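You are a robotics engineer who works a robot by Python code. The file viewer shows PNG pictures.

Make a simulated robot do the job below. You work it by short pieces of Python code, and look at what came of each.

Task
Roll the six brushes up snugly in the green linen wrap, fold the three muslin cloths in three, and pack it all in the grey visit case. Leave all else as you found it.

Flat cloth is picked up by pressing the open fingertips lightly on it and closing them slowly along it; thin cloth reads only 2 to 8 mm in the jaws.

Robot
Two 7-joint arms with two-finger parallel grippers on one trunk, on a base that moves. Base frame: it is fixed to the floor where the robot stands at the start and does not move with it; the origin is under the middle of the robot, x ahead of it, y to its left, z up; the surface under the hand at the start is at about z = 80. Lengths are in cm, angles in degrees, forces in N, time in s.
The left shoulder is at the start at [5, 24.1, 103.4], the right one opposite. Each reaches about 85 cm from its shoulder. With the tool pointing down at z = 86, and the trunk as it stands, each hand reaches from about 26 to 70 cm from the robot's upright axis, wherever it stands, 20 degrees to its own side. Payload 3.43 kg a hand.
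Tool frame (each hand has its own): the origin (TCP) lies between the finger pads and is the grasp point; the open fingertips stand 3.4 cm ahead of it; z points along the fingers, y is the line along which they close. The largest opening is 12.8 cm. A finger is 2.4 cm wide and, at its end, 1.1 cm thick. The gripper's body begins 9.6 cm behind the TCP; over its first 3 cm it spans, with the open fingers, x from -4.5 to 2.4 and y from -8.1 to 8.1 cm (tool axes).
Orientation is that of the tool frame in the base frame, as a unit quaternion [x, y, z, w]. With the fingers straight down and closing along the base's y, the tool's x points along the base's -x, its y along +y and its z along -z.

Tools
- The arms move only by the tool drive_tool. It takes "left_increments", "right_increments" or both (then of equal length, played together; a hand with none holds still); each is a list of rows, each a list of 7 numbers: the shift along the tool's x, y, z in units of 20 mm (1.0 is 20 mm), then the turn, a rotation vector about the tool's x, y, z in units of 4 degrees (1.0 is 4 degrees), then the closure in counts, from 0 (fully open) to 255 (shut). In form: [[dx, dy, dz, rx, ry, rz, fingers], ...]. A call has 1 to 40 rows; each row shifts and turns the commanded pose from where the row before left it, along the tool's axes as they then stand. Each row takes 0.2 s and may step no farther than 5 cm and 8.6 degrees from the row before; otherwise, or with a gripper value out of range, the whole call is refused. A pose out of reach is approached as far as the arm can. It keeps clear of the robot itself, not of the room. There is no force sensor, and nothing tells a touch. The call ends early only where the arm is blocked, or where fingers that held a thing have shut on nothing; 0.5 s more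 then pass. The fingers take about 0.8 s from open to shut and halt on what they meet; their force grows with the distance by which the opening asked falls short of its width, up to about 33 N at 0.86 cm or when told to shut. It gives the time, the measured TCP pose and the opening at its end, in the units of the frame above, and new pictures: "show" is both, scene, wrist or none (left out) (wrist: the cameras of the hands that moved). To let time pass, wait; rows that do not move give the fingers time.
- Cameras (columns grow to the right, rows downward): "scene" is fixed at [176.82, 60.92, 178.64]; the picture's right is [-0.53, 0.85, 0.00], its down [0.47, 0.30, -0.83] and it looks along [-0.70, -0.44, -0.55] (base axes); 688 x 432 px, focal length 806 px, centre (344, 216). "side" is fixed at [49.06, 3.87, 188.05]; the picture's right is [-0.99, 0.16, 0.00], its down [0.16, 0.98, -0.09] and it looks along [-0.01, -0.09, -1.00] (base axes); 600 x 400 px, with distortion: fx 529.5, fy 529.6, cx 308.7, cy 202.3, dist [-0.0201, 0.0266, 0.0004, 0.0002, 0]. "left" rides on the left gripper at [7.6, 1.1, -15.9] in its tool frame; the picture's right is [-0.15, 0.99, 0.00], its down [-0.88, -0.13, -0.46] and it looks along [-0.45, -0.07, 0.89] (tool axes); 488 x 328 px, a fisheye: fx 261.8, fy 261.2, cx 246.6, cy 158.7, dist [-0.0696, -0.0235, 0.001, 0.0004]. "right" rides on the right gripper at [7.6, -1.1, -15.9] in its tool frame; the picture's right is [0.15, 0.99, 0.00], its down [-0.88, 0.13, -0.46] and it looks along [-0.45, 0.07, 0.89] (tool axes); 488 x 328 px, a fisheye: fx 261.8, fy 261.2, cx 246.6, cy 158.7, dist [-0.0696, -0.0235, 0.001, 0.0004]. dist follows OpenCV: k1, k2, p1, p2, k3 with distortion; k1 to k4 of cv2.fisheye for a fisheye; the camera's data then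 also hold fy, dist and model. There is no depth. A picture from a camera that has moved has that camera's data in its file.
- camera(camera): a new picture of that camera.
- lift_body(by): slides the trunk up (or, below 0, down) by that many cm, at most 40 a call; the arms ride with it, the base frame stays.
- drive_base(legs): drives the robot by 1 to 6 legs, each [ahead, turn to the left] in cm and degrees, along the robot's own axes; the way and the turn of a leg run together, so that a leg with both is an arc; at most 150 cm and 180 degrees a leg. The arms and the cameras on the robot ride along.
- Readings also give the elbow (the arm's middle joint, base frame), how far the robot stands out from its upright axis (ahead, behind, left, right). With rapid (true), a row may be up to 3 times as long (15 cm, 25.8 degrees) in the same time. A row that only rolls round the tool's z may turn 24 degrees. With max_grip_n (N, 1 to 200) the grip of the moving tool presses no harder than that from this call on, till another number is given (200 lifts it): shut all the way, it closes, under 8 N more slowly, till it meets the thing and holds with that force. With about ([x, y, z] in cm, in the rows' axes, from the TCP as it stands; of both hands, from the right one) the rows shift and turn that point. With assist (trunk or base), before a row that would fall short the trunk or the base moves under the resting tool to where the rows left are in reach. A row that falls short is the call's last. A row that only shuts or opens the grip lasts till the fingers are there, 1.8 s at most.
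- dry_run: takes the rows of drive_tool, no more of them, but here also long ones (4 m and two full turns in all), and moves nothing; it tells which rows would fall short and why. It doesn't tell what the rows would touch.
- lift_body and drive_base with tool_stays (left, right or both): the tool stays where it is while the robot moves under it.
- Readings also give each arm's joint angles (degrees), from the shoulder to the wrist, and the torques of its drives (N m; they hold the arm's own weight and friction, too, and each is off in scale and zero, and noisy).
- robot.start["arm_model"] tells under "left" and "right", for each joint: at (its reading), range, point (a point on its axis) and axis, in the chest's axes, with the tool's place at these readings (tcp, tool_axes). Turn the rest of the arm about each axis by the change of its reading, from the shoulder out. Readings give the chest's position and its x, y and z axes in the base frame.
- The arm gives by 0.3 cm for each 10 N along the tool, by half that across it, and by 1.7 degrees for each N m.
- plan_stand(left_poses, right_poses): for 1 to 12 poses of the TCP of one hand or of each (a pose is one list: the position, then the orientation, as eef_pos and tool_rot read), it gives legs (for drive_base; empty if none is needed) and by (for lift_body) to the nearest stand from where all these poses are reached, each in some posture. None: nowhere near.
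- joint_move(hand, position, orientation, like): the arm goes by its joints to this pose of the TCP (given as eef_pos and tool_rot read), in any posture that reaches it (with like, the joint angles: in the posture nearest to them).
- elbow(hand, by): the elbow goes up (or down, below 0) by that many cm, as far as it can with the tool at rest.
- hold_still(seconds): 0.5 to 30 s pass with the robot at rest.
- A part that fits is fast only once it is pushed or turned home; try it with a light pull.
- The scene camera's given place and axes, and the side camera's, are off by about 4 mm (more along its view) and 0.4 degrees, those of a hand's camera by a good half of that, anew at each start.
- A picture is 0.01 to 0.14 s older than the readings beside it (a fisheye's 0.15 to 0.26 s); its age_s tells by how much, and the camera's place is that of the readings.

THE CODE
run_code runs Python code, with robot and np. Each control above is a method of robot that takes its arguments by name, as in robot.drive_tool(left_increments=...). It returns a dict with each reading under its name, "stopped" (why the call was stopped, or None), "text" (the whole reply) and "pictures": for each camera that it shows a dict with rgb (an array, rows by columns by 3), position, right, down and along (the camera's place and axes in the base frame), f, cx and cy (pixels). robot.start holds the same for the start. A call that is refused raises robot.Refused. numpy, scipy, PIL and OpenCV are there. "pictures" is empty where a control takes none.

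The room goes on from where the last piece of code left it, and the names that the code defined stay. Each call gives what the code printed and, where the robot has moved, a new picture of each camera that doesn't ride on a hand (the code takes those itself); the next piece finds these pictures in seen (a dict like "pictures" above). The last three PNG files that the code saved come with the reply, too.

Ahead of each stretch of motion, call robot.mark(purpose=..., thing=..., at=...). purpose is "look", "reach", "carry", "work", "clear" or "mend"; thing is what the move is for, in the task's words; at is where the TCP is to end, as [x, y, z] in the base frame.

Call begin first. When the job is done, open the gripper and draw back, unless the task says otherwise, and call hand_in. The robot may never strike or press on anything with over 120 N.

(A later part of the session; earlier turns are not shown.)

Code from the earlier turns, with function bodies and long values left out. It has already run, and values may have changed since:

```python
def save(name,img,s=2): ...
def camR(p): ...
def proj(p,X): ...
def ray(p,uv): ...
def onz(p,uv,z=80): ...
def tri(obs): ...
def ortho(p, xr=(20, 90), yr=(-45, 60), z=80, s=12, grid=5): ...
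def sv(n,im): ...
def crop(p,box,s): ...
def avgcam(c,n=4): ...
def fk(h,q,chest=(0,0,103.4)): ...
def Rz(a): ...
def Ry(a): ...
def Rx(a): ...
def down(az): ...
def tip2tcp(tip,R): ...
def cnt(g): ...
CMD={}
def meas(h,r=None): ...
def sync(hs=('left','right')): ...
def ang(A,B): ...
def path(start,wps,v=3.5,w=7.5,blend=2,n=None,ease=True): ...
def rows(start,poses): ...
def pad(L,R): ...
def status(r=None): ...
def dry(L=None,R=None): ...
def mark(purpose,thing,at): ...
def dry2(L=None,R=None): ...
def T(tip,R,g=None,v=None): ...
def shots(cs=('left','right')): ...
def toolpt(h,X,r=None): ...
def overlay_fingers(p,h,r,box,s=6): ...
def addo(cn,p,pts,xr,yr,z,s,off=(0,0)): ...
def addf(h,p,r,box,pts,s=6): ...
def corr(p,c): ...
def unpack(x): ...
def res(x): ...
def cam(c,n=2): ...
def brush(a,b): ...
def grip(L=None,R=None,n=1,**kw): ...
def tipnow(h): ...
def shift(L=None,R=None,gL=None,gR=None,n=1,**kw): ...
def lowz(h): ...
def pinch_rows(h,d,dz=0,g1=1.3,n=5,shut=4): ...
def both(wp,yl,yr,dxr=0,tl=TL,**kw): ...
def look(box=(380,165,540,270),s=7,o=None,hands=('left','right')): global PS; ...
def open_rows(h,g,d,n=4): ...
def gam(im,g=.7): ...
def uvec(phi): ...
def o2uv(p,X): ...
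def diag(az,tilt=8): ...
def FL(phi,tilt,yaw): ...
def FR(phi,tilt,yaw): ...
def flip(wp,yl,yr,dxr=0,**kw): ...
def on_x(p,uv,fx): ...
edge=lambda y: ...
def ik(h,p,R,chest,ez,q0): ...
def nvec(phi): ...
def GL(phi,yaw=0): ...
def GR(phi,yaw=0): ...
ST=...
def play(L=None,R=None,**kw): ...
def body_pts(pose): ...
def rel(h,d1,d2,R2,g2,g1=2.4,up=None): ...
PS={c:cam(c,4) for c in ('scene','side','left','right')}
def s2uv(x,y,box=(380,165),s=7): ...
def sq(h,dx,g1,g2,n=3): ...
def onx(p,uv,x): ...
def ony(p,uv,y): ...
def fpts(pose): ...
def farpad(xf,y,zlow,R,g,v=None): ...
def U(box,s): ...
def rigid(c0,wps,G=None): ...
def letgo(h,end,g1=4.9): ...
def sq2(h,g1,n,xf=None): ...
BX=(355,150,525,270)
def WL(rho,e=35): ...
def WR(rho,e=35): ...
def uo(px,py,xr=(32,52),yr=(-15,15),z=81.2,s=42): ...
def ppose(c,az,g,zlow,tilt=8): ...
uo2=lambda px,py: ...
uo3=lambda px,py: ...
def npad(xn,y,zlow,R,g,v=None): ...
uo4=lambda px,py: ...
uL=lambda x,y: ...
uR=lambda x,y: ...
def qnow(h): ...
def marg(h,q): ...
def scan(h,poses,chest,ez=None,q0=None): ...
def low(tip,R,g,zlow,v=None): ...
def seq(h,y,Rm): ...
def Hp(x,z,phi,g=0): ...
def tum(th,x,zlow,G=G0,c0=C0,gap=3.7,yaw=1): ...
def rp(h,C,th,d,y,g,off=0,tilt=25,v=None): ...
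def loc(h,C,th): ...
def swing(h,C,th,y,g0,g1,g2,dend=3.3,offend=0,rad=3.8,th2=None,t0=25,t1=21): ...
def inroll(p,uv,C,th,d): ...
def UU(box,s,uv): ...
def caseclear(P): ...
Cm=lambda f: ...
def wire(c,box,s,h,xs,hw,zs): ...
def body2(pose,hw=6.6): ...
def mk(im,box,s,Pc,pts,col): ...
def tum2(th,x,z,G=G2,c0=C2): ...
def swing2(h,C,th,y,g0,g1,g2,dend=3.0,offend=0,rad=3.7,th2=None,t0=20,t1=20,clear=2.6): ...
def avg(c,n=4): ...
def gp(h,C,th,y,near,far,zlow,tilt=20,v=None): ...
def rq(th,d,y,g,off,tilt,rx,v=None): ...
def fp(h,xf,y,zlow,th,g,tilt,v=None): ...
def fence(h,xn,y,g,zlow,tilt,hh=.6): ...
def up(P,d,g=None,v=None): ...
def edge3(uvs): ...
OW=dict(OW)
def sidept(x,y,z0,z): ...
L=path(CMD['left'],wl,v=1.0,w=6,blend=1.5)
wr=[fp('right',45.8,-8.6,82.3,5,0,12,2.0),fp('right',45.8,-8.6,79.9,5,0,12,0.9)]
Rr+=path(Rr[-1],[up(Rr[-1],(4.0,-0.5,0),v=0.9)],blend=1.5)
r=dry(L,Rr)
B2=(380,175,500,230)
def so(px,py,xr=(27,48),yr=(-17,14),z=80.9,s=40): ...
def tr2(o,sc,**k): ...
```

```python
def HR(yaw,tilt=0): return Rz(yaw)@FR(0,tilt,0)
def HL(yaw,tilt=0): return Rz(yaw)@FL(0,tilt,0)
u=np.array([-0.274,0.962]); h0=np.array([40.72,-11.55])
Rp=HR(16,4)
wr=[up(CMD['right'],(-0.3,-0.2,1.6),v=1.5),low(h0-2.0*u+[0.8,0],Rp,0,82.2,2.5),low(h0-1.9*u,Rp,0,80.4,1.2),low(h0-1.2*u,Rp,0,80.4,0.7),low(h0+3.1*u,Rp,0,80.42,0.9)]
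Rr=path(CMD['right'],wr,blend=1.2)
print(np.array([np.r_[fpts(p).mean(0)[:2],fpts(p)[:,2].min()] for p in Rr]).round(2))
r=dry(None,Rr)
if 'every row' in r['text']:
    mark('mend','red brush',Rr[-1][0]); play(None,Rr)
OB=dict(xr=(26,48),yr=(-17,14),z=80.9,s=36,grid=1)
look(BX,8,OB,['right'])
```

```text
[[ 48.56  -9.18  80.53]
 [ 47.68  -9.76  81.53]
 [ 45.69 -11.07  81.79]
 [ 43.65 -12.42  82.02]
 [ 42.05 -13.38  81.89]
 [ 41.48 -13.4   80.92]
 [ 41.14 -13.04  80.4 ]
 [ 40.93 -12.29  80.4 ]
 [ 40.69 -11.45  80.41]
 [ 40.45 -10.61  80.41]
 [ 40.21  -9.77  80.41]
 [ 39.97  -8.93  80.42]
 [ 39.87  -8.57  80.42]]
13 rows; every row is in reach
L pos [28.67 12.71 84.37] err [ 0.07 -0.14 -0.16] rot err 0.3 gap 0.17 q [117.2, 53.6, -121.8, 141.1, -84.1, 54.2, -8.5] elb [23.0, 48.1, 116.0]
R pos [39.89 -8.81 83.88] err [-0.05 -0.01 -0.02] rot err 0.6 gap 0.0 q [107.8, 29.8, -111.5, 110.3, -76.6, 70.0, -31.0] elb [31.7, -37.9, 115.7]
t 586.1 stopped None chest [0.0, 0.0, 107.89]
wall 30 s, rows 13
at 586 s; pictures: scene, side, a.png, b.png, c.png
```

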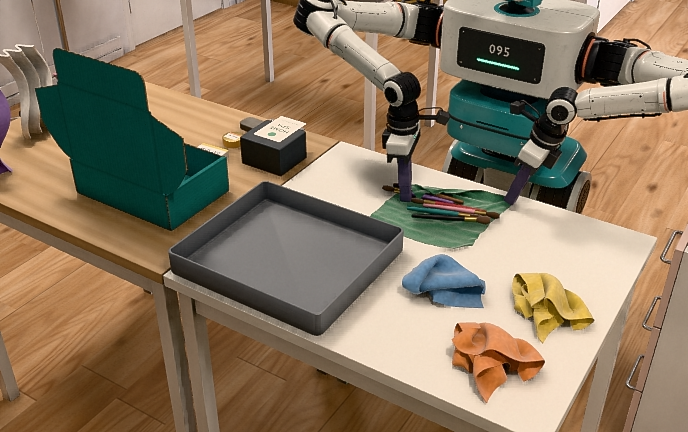

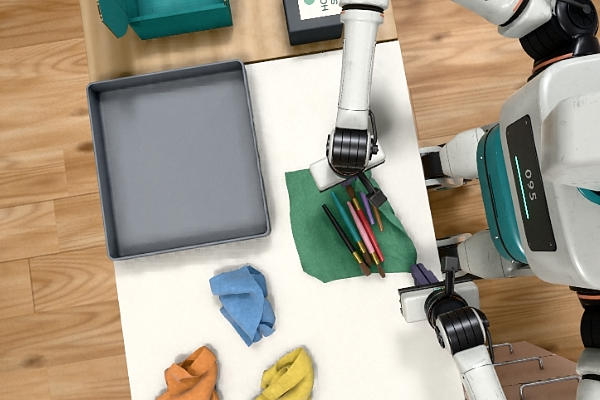

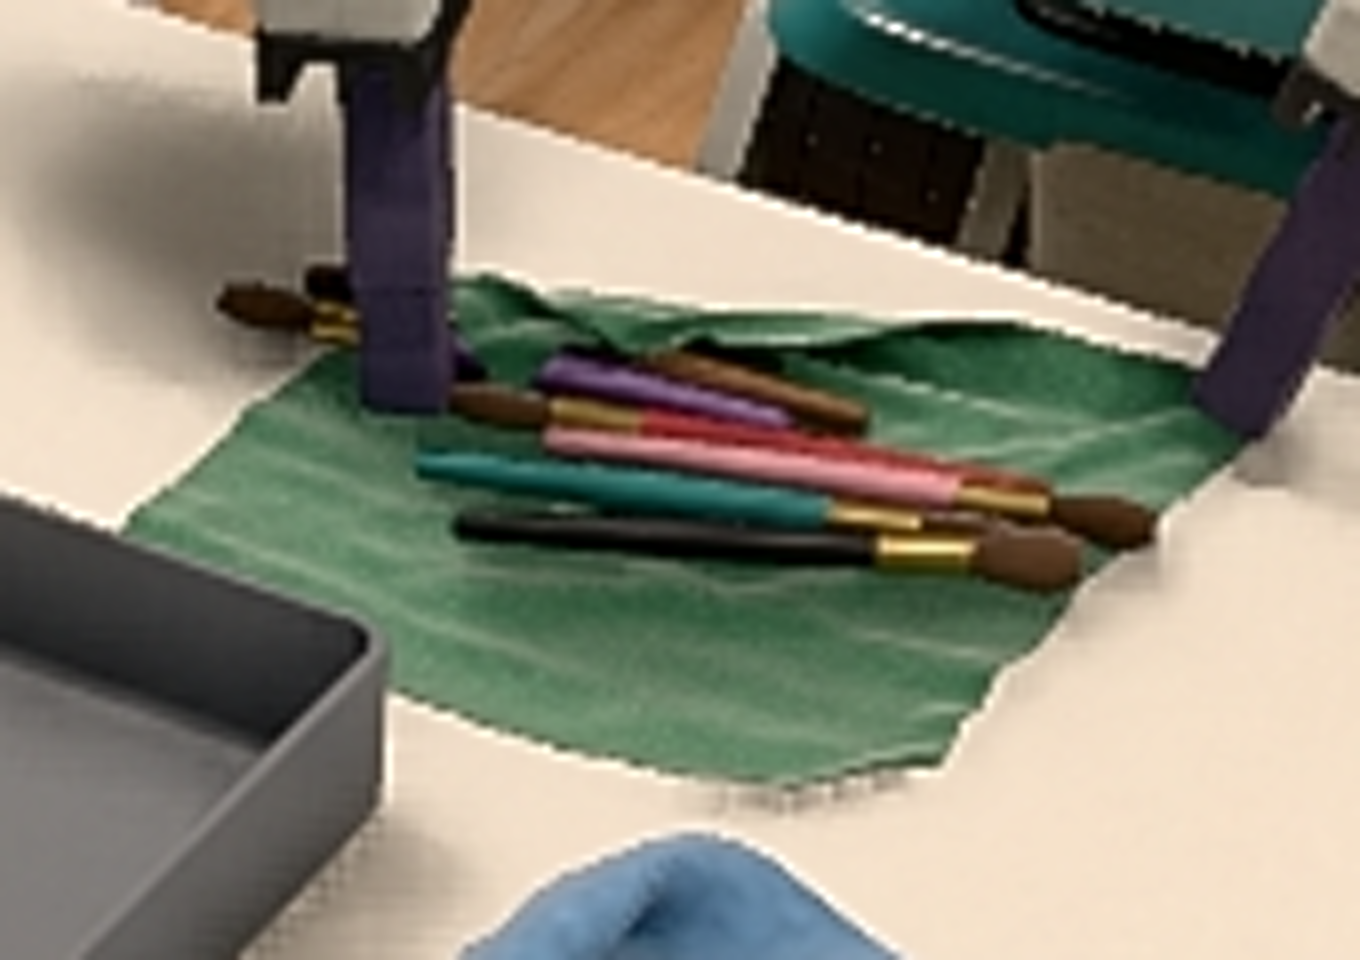

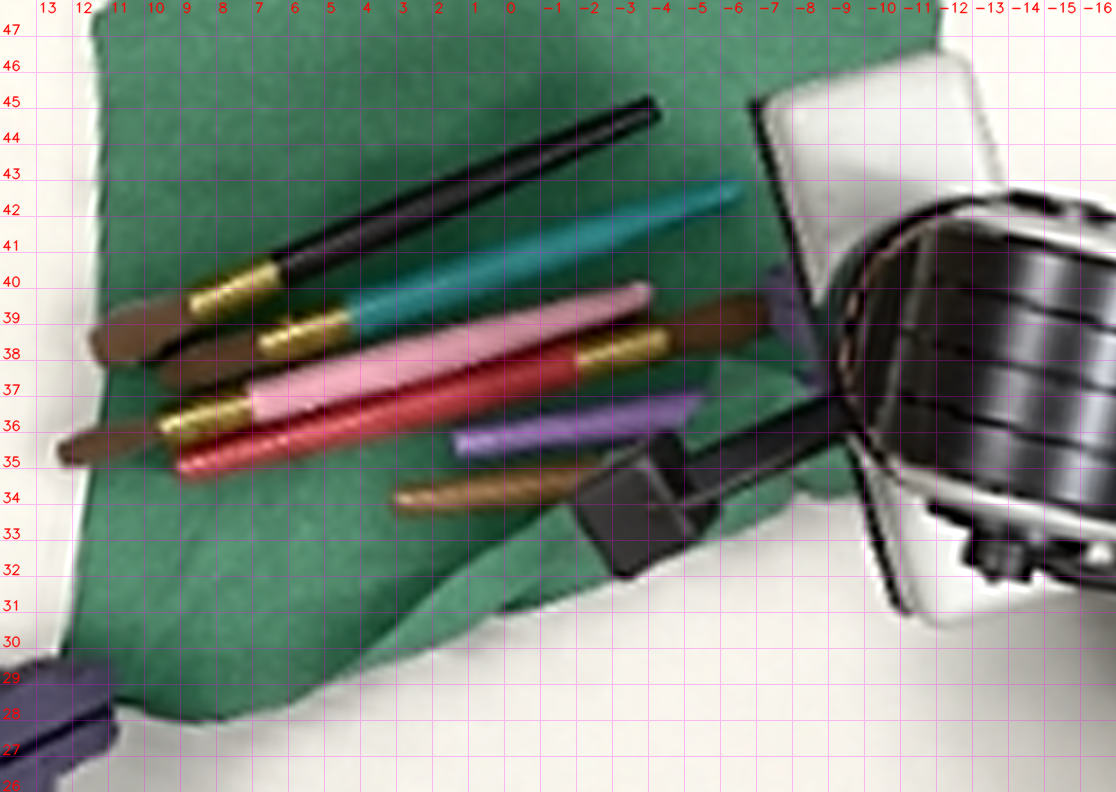

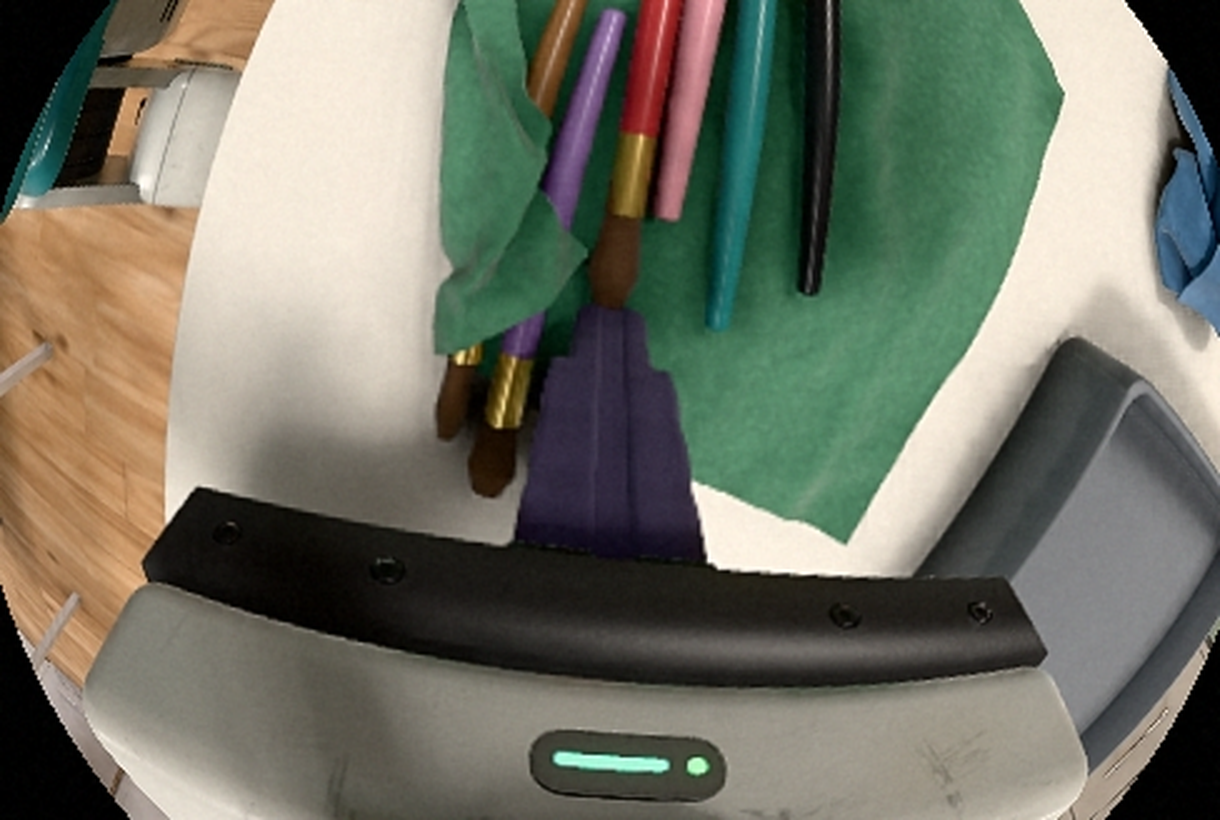

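```python
Rp=HR(8.5,6); up_=np.array([-np.sin(np.radians(8.5)),np.cos(np.radians(8.5))]); pc=np.array([37.31,-10.06])-4.2*up_
print(pc)
wr=[up(CMD['right'],(0.4,-1.2,1.0),v=1.5),low((39.6,-13.5),HR(12,5),1.6,82.3,2.2),low(pc-2.2*up_,Rp,2.6,81.7,1.8),low(pc-1.9*up_,Rp,2.6,80.25,1.1),low(pc,Rp,2.6,80.25,0.8)]
Rr=path(CMD['right'],wr,blend=1.2)
print(np.array([np.r_[fpts(p).mean(0)[:2],fpts(p)[:,2].min(),p[2]] for p in Rr]).round(2))
r=dry(None,Rr)
if 'every row' in r['text']:
    mark('reach','purple brush',Rr[-1][0]); play(None,Rr)
look(BX,8,None,['right'])
```

```text
[ 37.93079953 -14.21386663]
[[ 40.03  -9.03  80.81   0.  ]
 [ 40.14 -10.39  81.54   0.29]
 [ 39.81 -12.34  82.03   1.1 ]
 [ 39.3  -14.12  82.16   1.81]
 [ 38.61 -15.62  81.85   2.34]
 [ 38.24 -16.28  81.19   2.6 ]
 [ 38.19 -15.97  80.36   2.6 ]
 [ 38.09 -15.27  80.25   2.6 ]
 [ 37.98 -14.53  80.25   2.6 ]
 [ 37.93 -14.21  80.25   2.6 ]]
10 rows; every row is in reach
L pos [28.67 12.72 84.34] err [ 0.07 -0.13 -0.19] rot err 0.3 gap 0.17 q [117.1, 53.6, -121.8, 141.1, -84.1, 54.2, -8.5] elb [23.1, 48.1, 116.0]
R pos [ 38.   -14.49  83.68] err [ 0.02  0.08 -0.08] rot err 0.7 gap 2.65 q [110.5, 42.6, -115.3, 119.0, -78.2, 68.1, -27.9] elb [27.8, -43.8, 115.5]
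t 588.5 stopped None chest [0.01, 0.0, 107.89]
wall 22 s, rows 10
at 589 s; pictures: scene, side, a.png, c.png
```

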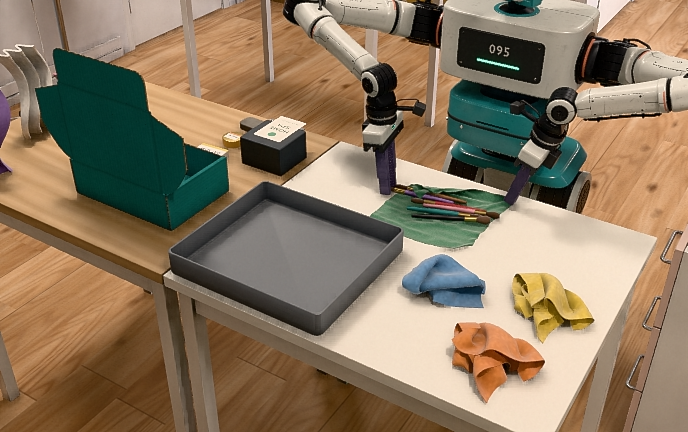

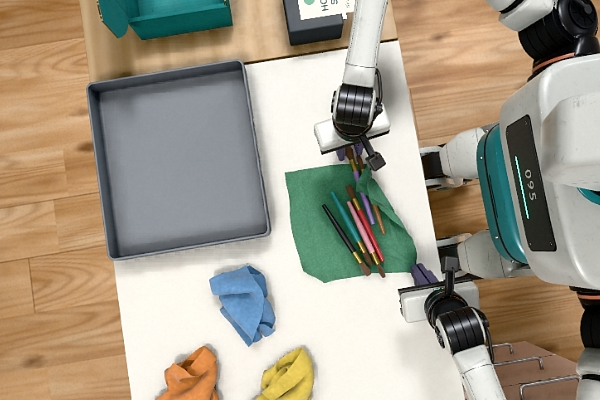

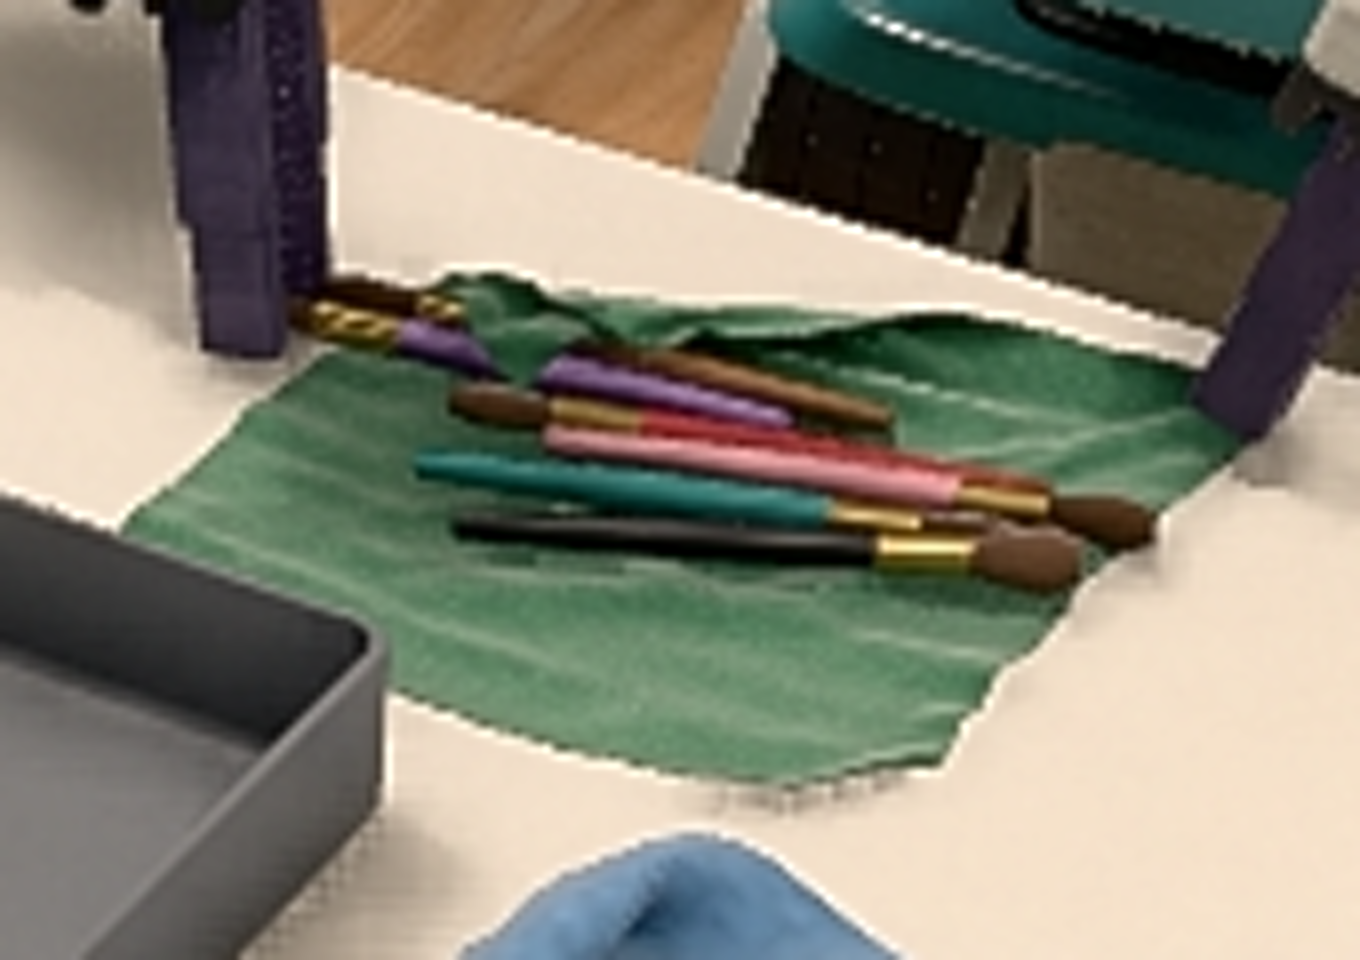

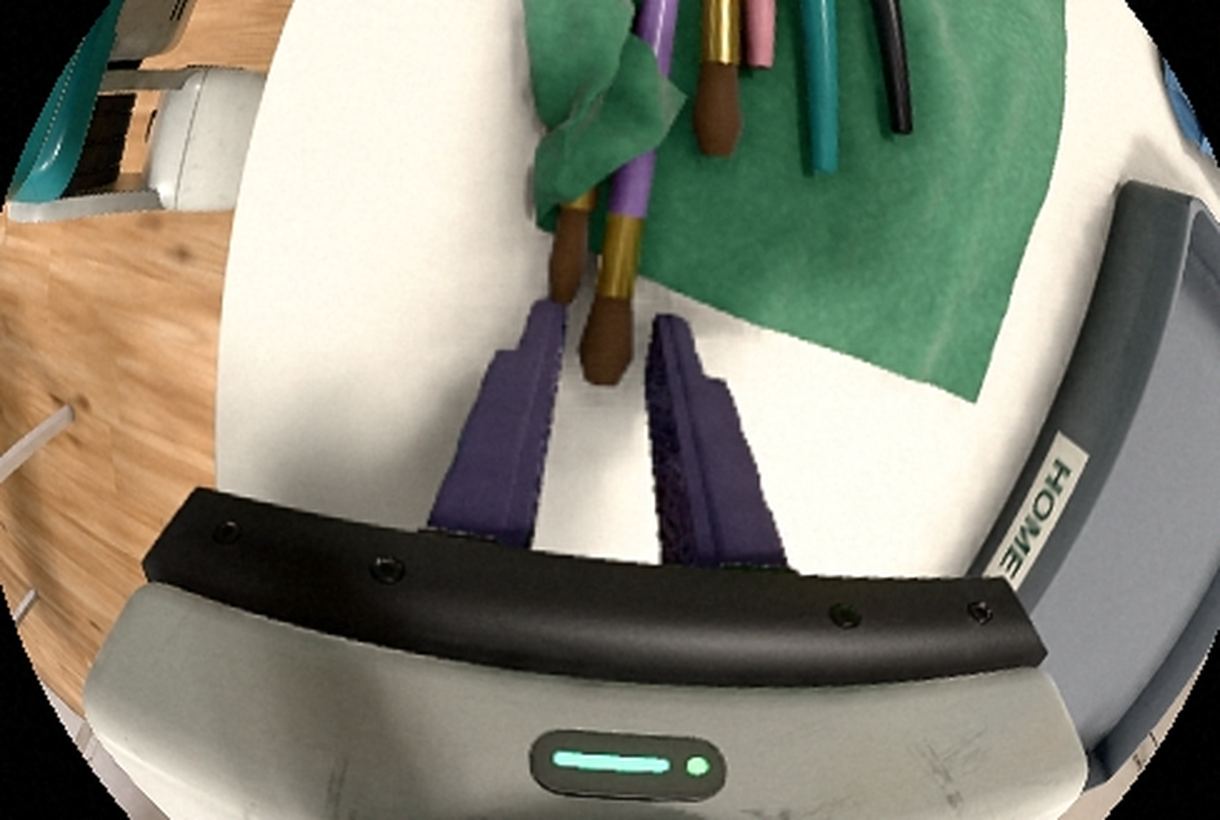

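```python
mark('work','purple brush',CMD['right'][0]); grip(None,0.0)
wr=[low((37.8,-14.25),HR(8.5,6),0,82.1,1.2),low((35.3,-14.1),HR(10,6),0,82.8,1.0),low((32.4,-13.9),HR(7,6),0,82.4,1.0),low((30.7,-13.8),HR(3,6),0,80.9,0.9)]
Rr=path(CMD['right'],wr,blend=1.3)
r=dry(None,Rr)
if 'every row' in r['text'] and 0.9<meas('right')[2]<1.9:
    mark('work','green linen wrap',Rr[-1][0]); play(None,Rr)
look(BX,8,OB,['right'])
```

```text
L pos [28.68 12.72 84.37] err [ 0.08 -0.13 -0.16] rot err 0.3 gap 0.17 q [117.2, 53.7, -121.8, 141.1, -84.1, 54.2, -8.5] elb [23.0, 48.1, 116.0]
R pos [ 38.   -14.52  83.7 ] err [ 0.02  0.05 -0.06] rot err 0.7 gap 1.68 q [110.5, 42.6, -115.3, 119.0, -78.3, 68.1, -27.9] elb [27.8, -43.8, 115.5]
t 589.3 stopped None chest [0.0, 0.0, 107.89]
wall 8 s, rows 1
11 rows; every row is in reach
Traceback (most recent call last):
  File "code209", line 5, in <module>
    if 'every row' in r['text'] and 0.9<meas('right')[2]<1.9:
                                        ~~~~~~~~~~~~~^^^
IndexError: tuple index out of range
at 589 s; pictures: scene, side
```

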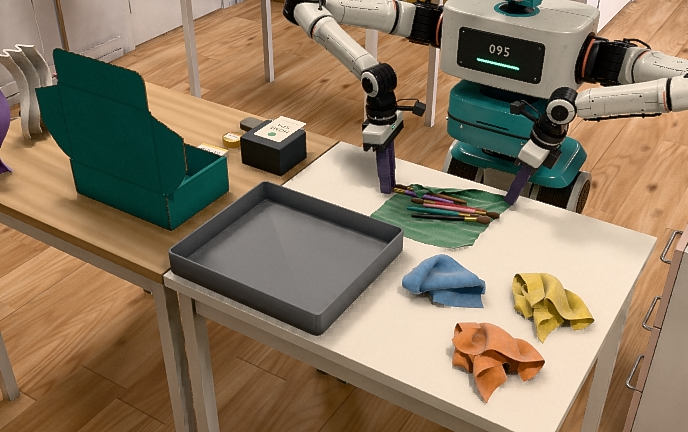

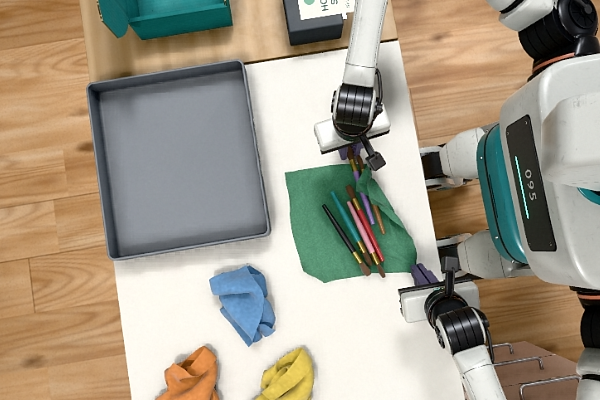

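```python
mark('work','green linen wrap',Rr[-1][0]); play(None,Rr)
look(BX,8,OB,['right'])
```

```text
L pos [28.67 12.71 84.36] err [ 0.07 -0.14 -0.17] rot err 0.3 gap 0.17 q [117.1, 53.6, -121.8, 141.1, -84.3, 54.2, -8.5] elb [23.1, 48.1, 116.0]
R pos [ 30.69 -14.15  84.41] err [-0.03  0.    0.  ] rot err 0.6 gap 1.68 q [114.2, 45.6, -115.9, 134.9, -81.8, 66.7, -9.1] elb [26.3, -45.0, 116.6]
t 591.9 stopped None chest [0.0, -0.01, 107.95]
wall 28 s, rows 11
at 592 s; pictures: scene, side, a.png, b.png, c.png
```

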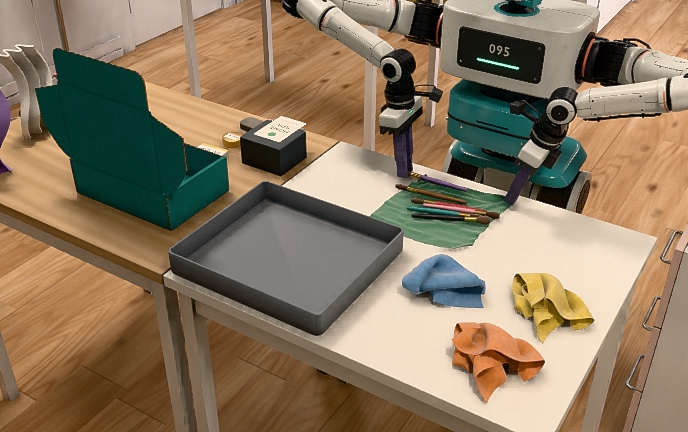

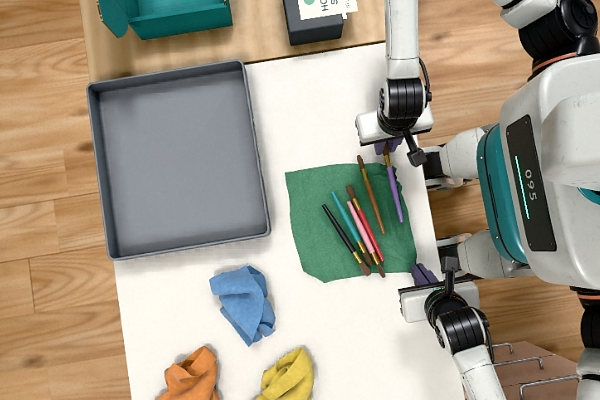

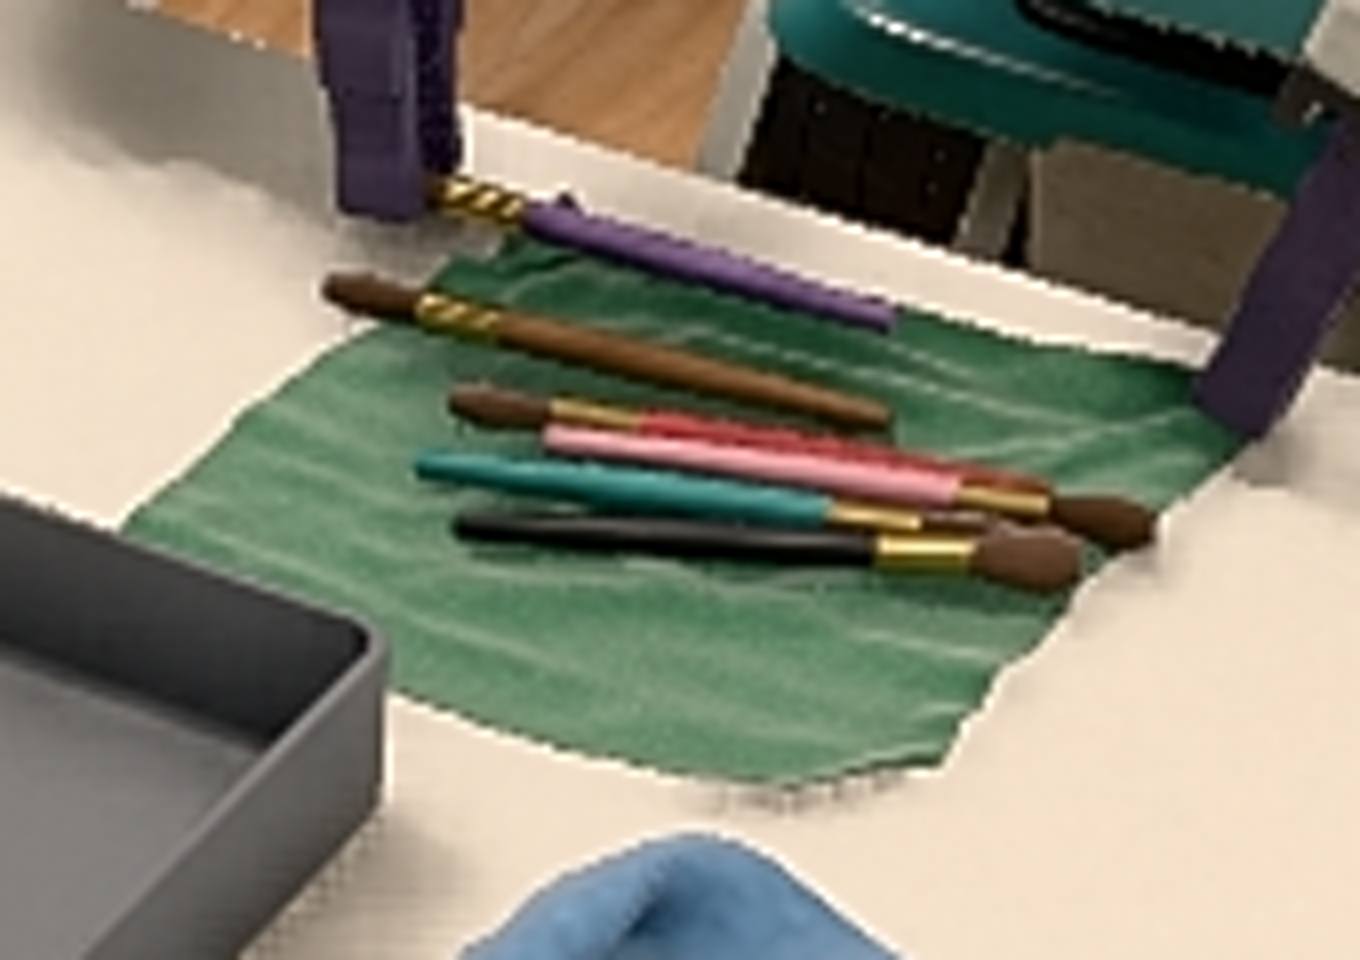

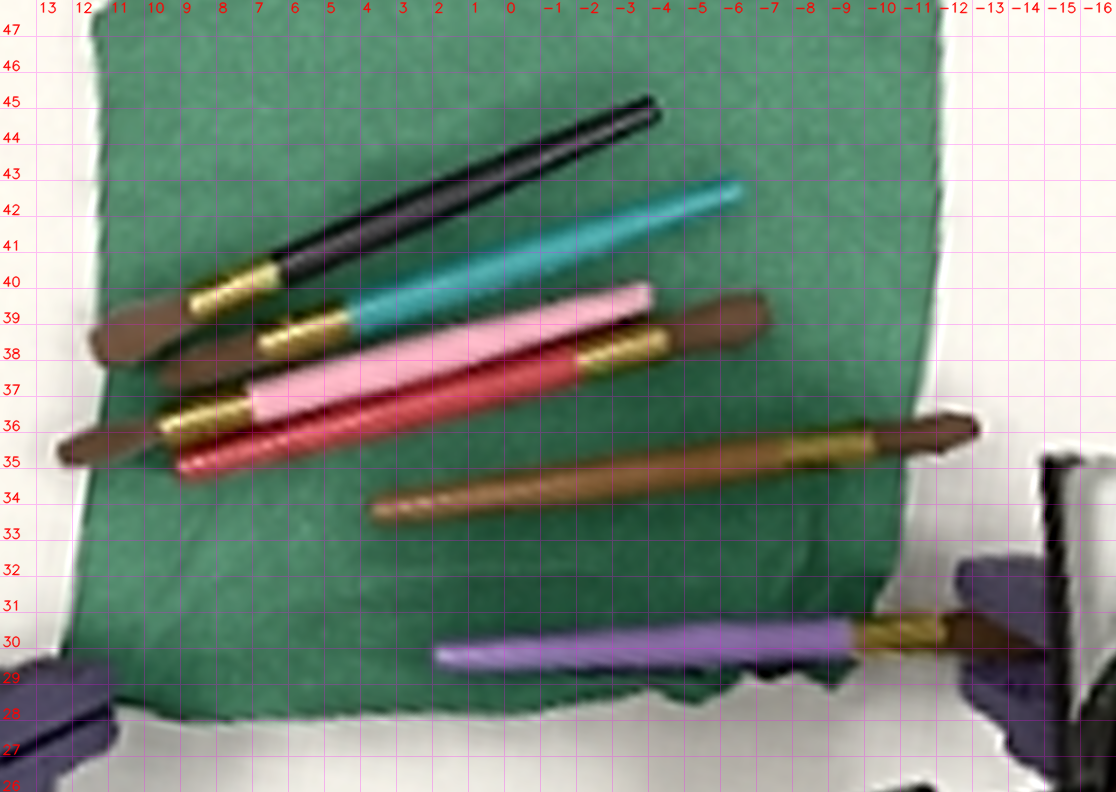

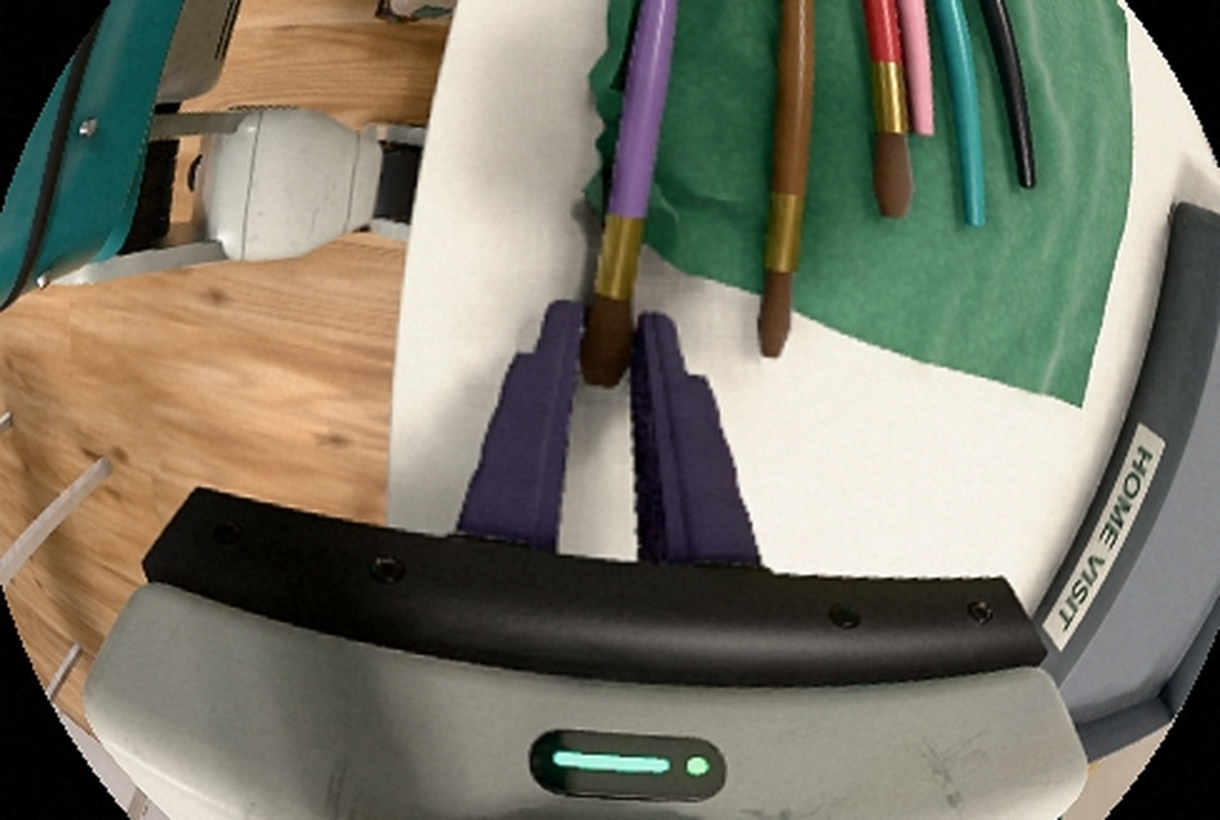

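```python
def gapnow(h): return ST[h+'_finger_gap']
mark('clear','green linen wrap',CMD['left'][0]+[0,2,2]); grip(1.6,None,quiet=True)
u=np.array([0.258,-0.966]); h0=np.array([35.35,12.45]); Rp=HL(15,5)
wl=[up(CMD['left'],(0.2,1.8,1.6),1.6,1.5),low(h0-2.3*u+[-2,0],HL(10,9),0,82.2,2.0),low(h0-2.0*u,Rp,0,80.45,1.1),low(h0-1.2*u,Rp,0,80.4,0.7),low(h0+1.7*u,Rp,0,80.42,0.9)]
L=path(CMD['left'],wl,blend=1.2)
print(np.array([np.r_[fpts(p).mean(0)[:2],fpts(p)[:,2].min(),p[2]] for p in L]).round(2))
r=dry(L,None)
if 'every row' in r['text']:
    mark('mend','pink brush',L[-1][0]); play(L,None)
look(BX,8,OB,['left'])
```

```text
[[28.65 12.28 81.35  1.6 ]
 [28.87 13.32 82.24  1.56]
 [30.3  14.   82.39  1.  ]
 [32.19 14.5  82.21  0.24]
 [33.34 14.59 81.71  0.  ]
 [34.12 14.48 81.05  0.  ]
 [34.78 14.26 80.51  0.  ]
 [35.03 13.65 80.41  0.  ]
 [35.24 12.85 80.41  0.  ]
 [35.47 12.01 80.41  0.  ]
 [35.69 11.18 80.42  0.  ]
 [35.79 10.81 80.42  0.  ]]
12 rows; every row is in reach
L pos [35.78 10.99 83.71] err [ 0.07 -0.1  -0.2 ] rot err 0.4 gap 0.0 q [117.0, 33.6, -120.7, 123.5, -78.7, 61.2, 6.6] elb [29.3, 39.8, 119.1]
R pos [ 30.72 -14.14  84.42] err [0.   0.01 0.01] rot err 0.6 gap 1.68 q [114.3, 45.7, -115.8, 134.8, -81.7, 66.8, -9.2] elb [26.3, -45.0, 116.5]
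t 595.4 stopped None chest [0.0, 0.0, 107.89]
wall 19 s, rows 12
at 595 s; pictures: scene, side, a.png, b.png, c.png
```

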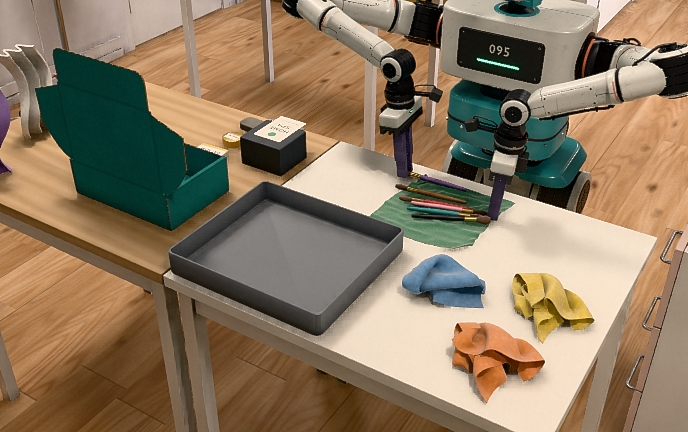

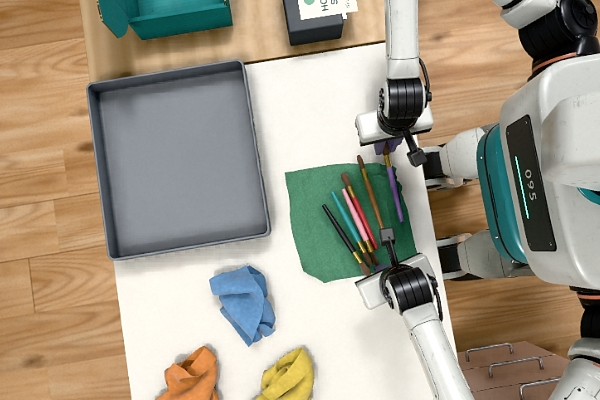

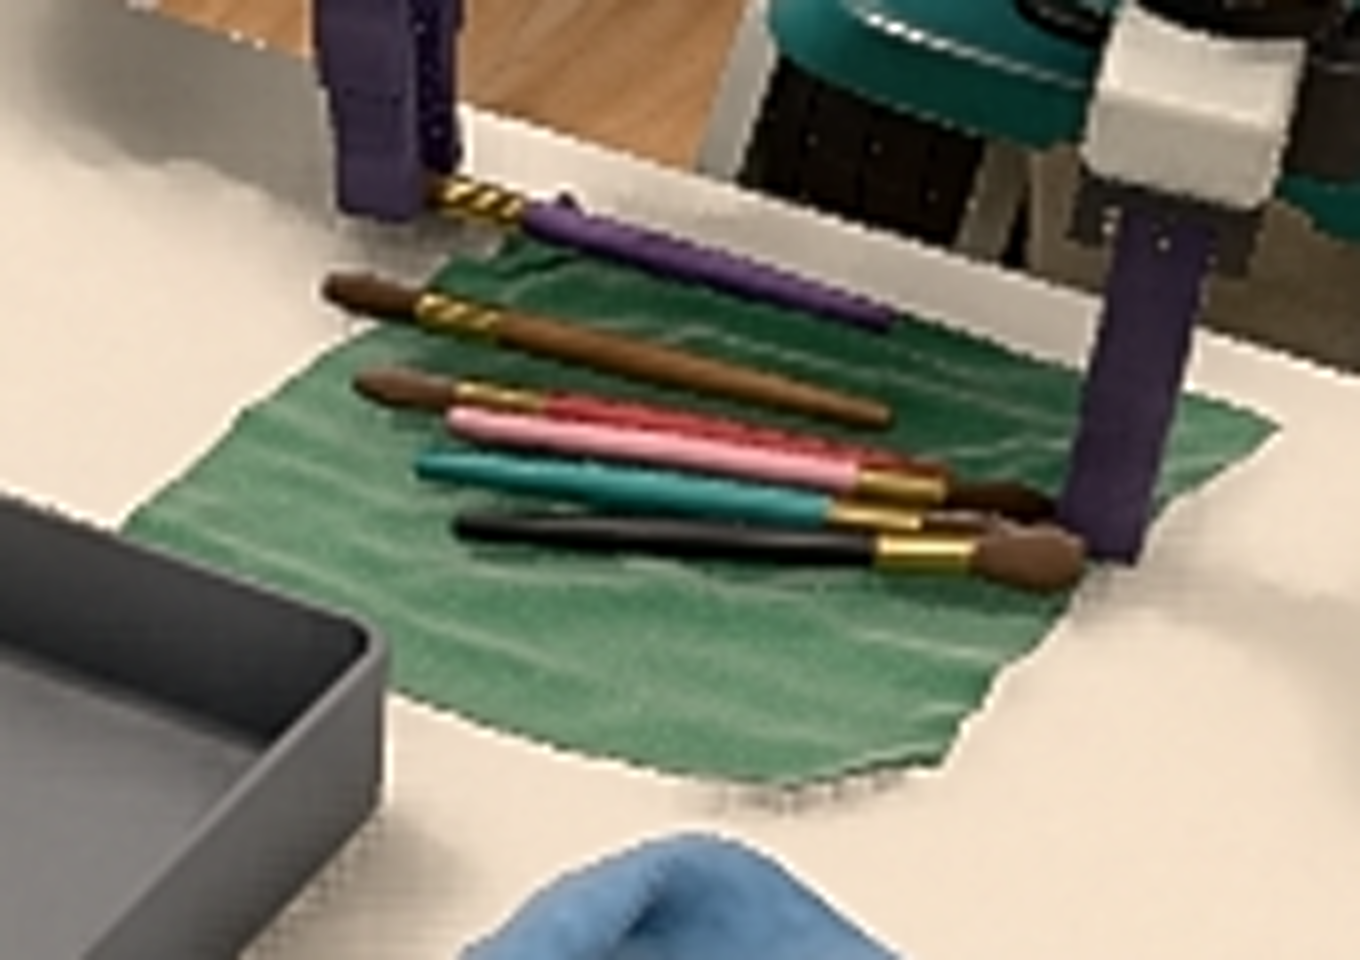

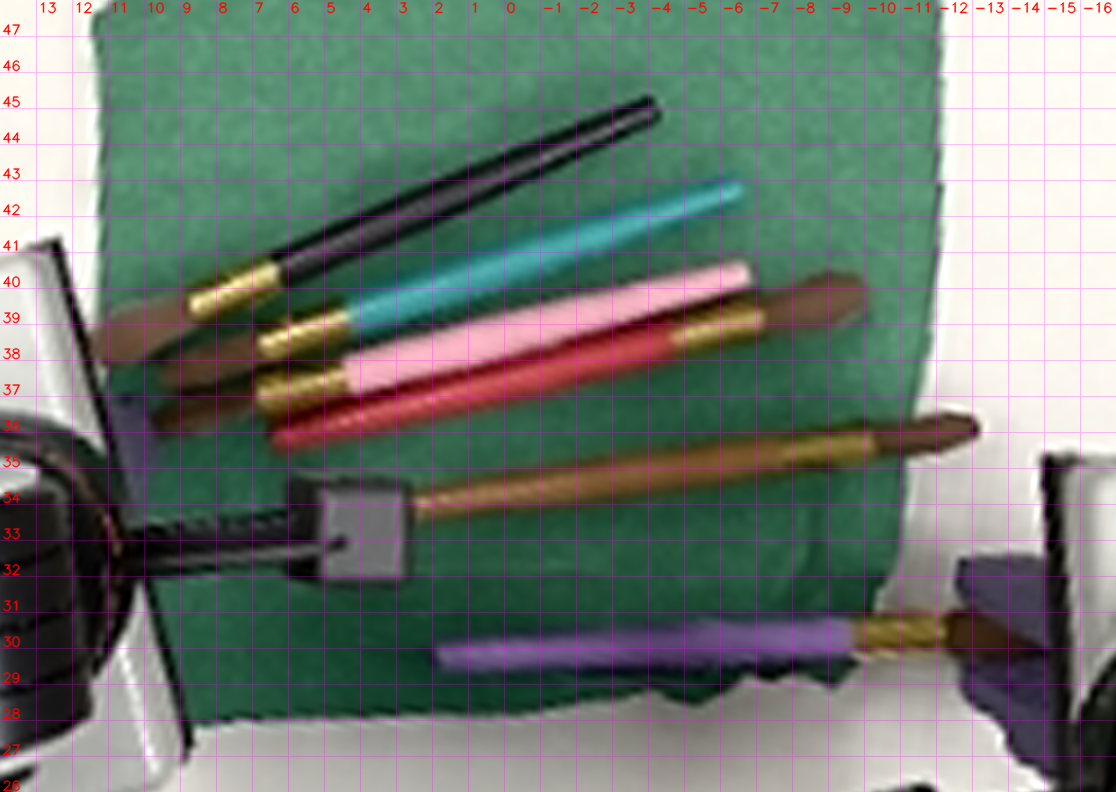

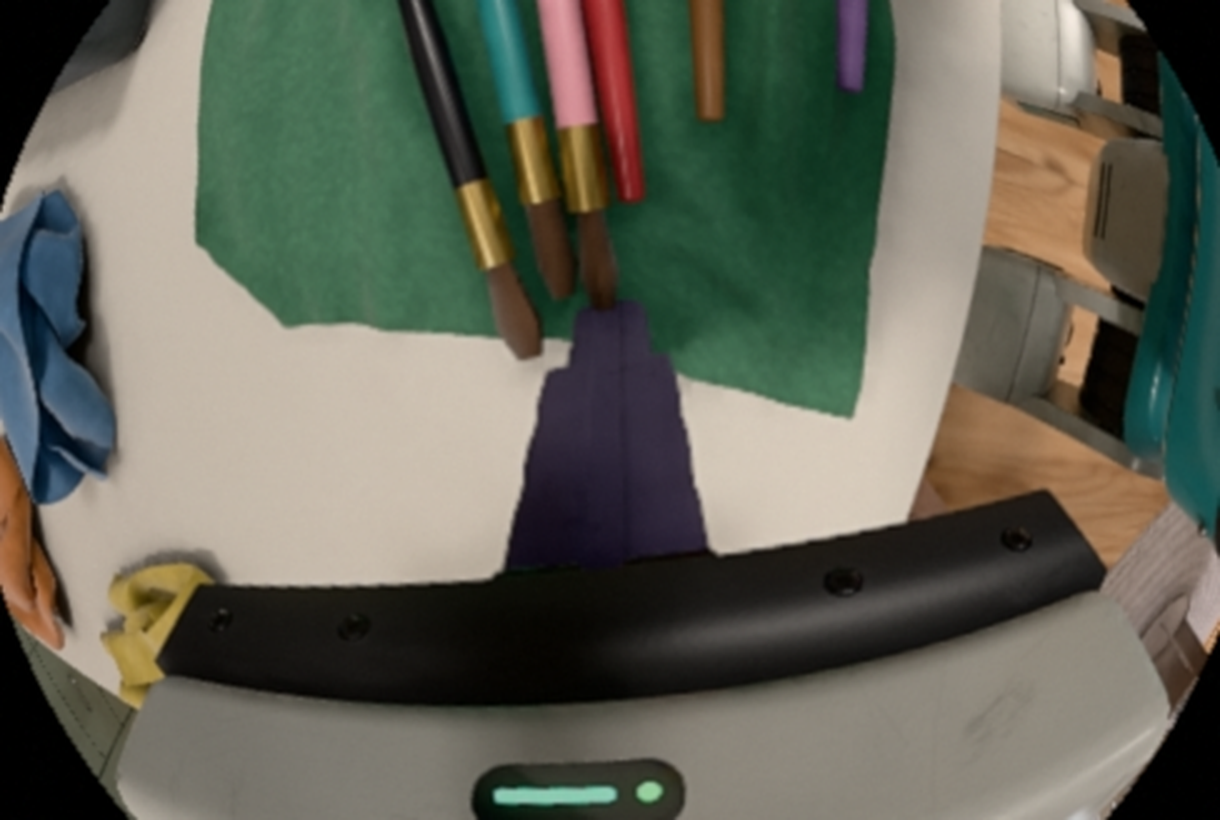

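```python
Rc=HL(16,10); c=(39.58,-2.3)
wl=[up(CMD['left'],(-0.1,0.5,2.0),0.5,1.6),low((38.6,1.5),Rc,4.7,82.9,3.0),low(c,Rc,4.7,82.5,2.0),low(c,Rc,4.7,80.35,1.0)]
L=path(CMD['left'],wl,blend=1.2)
print(np.array([np.r_[fpts(p).mean(0)[:2],fpts(p)[:,2].min(),p[2]] for p in L]).round(2))
r=dry(L,None)
if 'every row' in r['text']:
    mark('reach','red, pink and teal brushes',L[-1][0]); play(L,None)
look(BX,8,OB,['left'])
```

```text
[[ 3.575e+01  1.098e+01  8.111e+01  1.700e-01]
 [ 3.588e+01  1.063e+01  8.232e+01  7.400e-01]
 [ 3.667e+01  8.010e+00  8.258e+01  1.910e+00]
 [ 3.753e+01  5.100e+00  8.272e+01  3.160e+00]
 [ 3.838e+01  2.240e+00  8.285e+01  4.340e+00]
 [ 3.897e+01  5.000e-02  8.275e+01  4.700e+00]
 [ 3.944e+01 -1.750e+00  8.251e+01  4.700e+00]
 [ 3.958e+01 -2.300e+00  8.175e+01  4.700e+00]
 [ 3.958e+01 -2.300e+00  8.078e+01  4.700e+00]
 [ 3.958e+01 -2.300e+00  8.035e+01  4.700e+00]]
10 rows; every row is in reach
L pos [39.51 -1.86 83.68] err [ 0.09 -0.13 -0.23] rot err 0.4 gap 4.72 q [110.8, 13.4, -114.1, 105.5, -76.3, 57.7, 11.7] elb [33.9, 29.5, 118.0]
R pos [ 30.71 -14.15  84.42] err [-0.01  0.    0.01] rot err 0.6 gap 1.68 q [114.2, 45.7, -115.9, 134.8, -81.8, 66.8, -9.2] elb [26.3, -45.0, 116.6]
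t 597.9 stopped None chest [0.0, 0.0, 107.95]
wall 11 s, rows 10
at 598 s; pictures: scene, side, a.png, b.png, c.png
```

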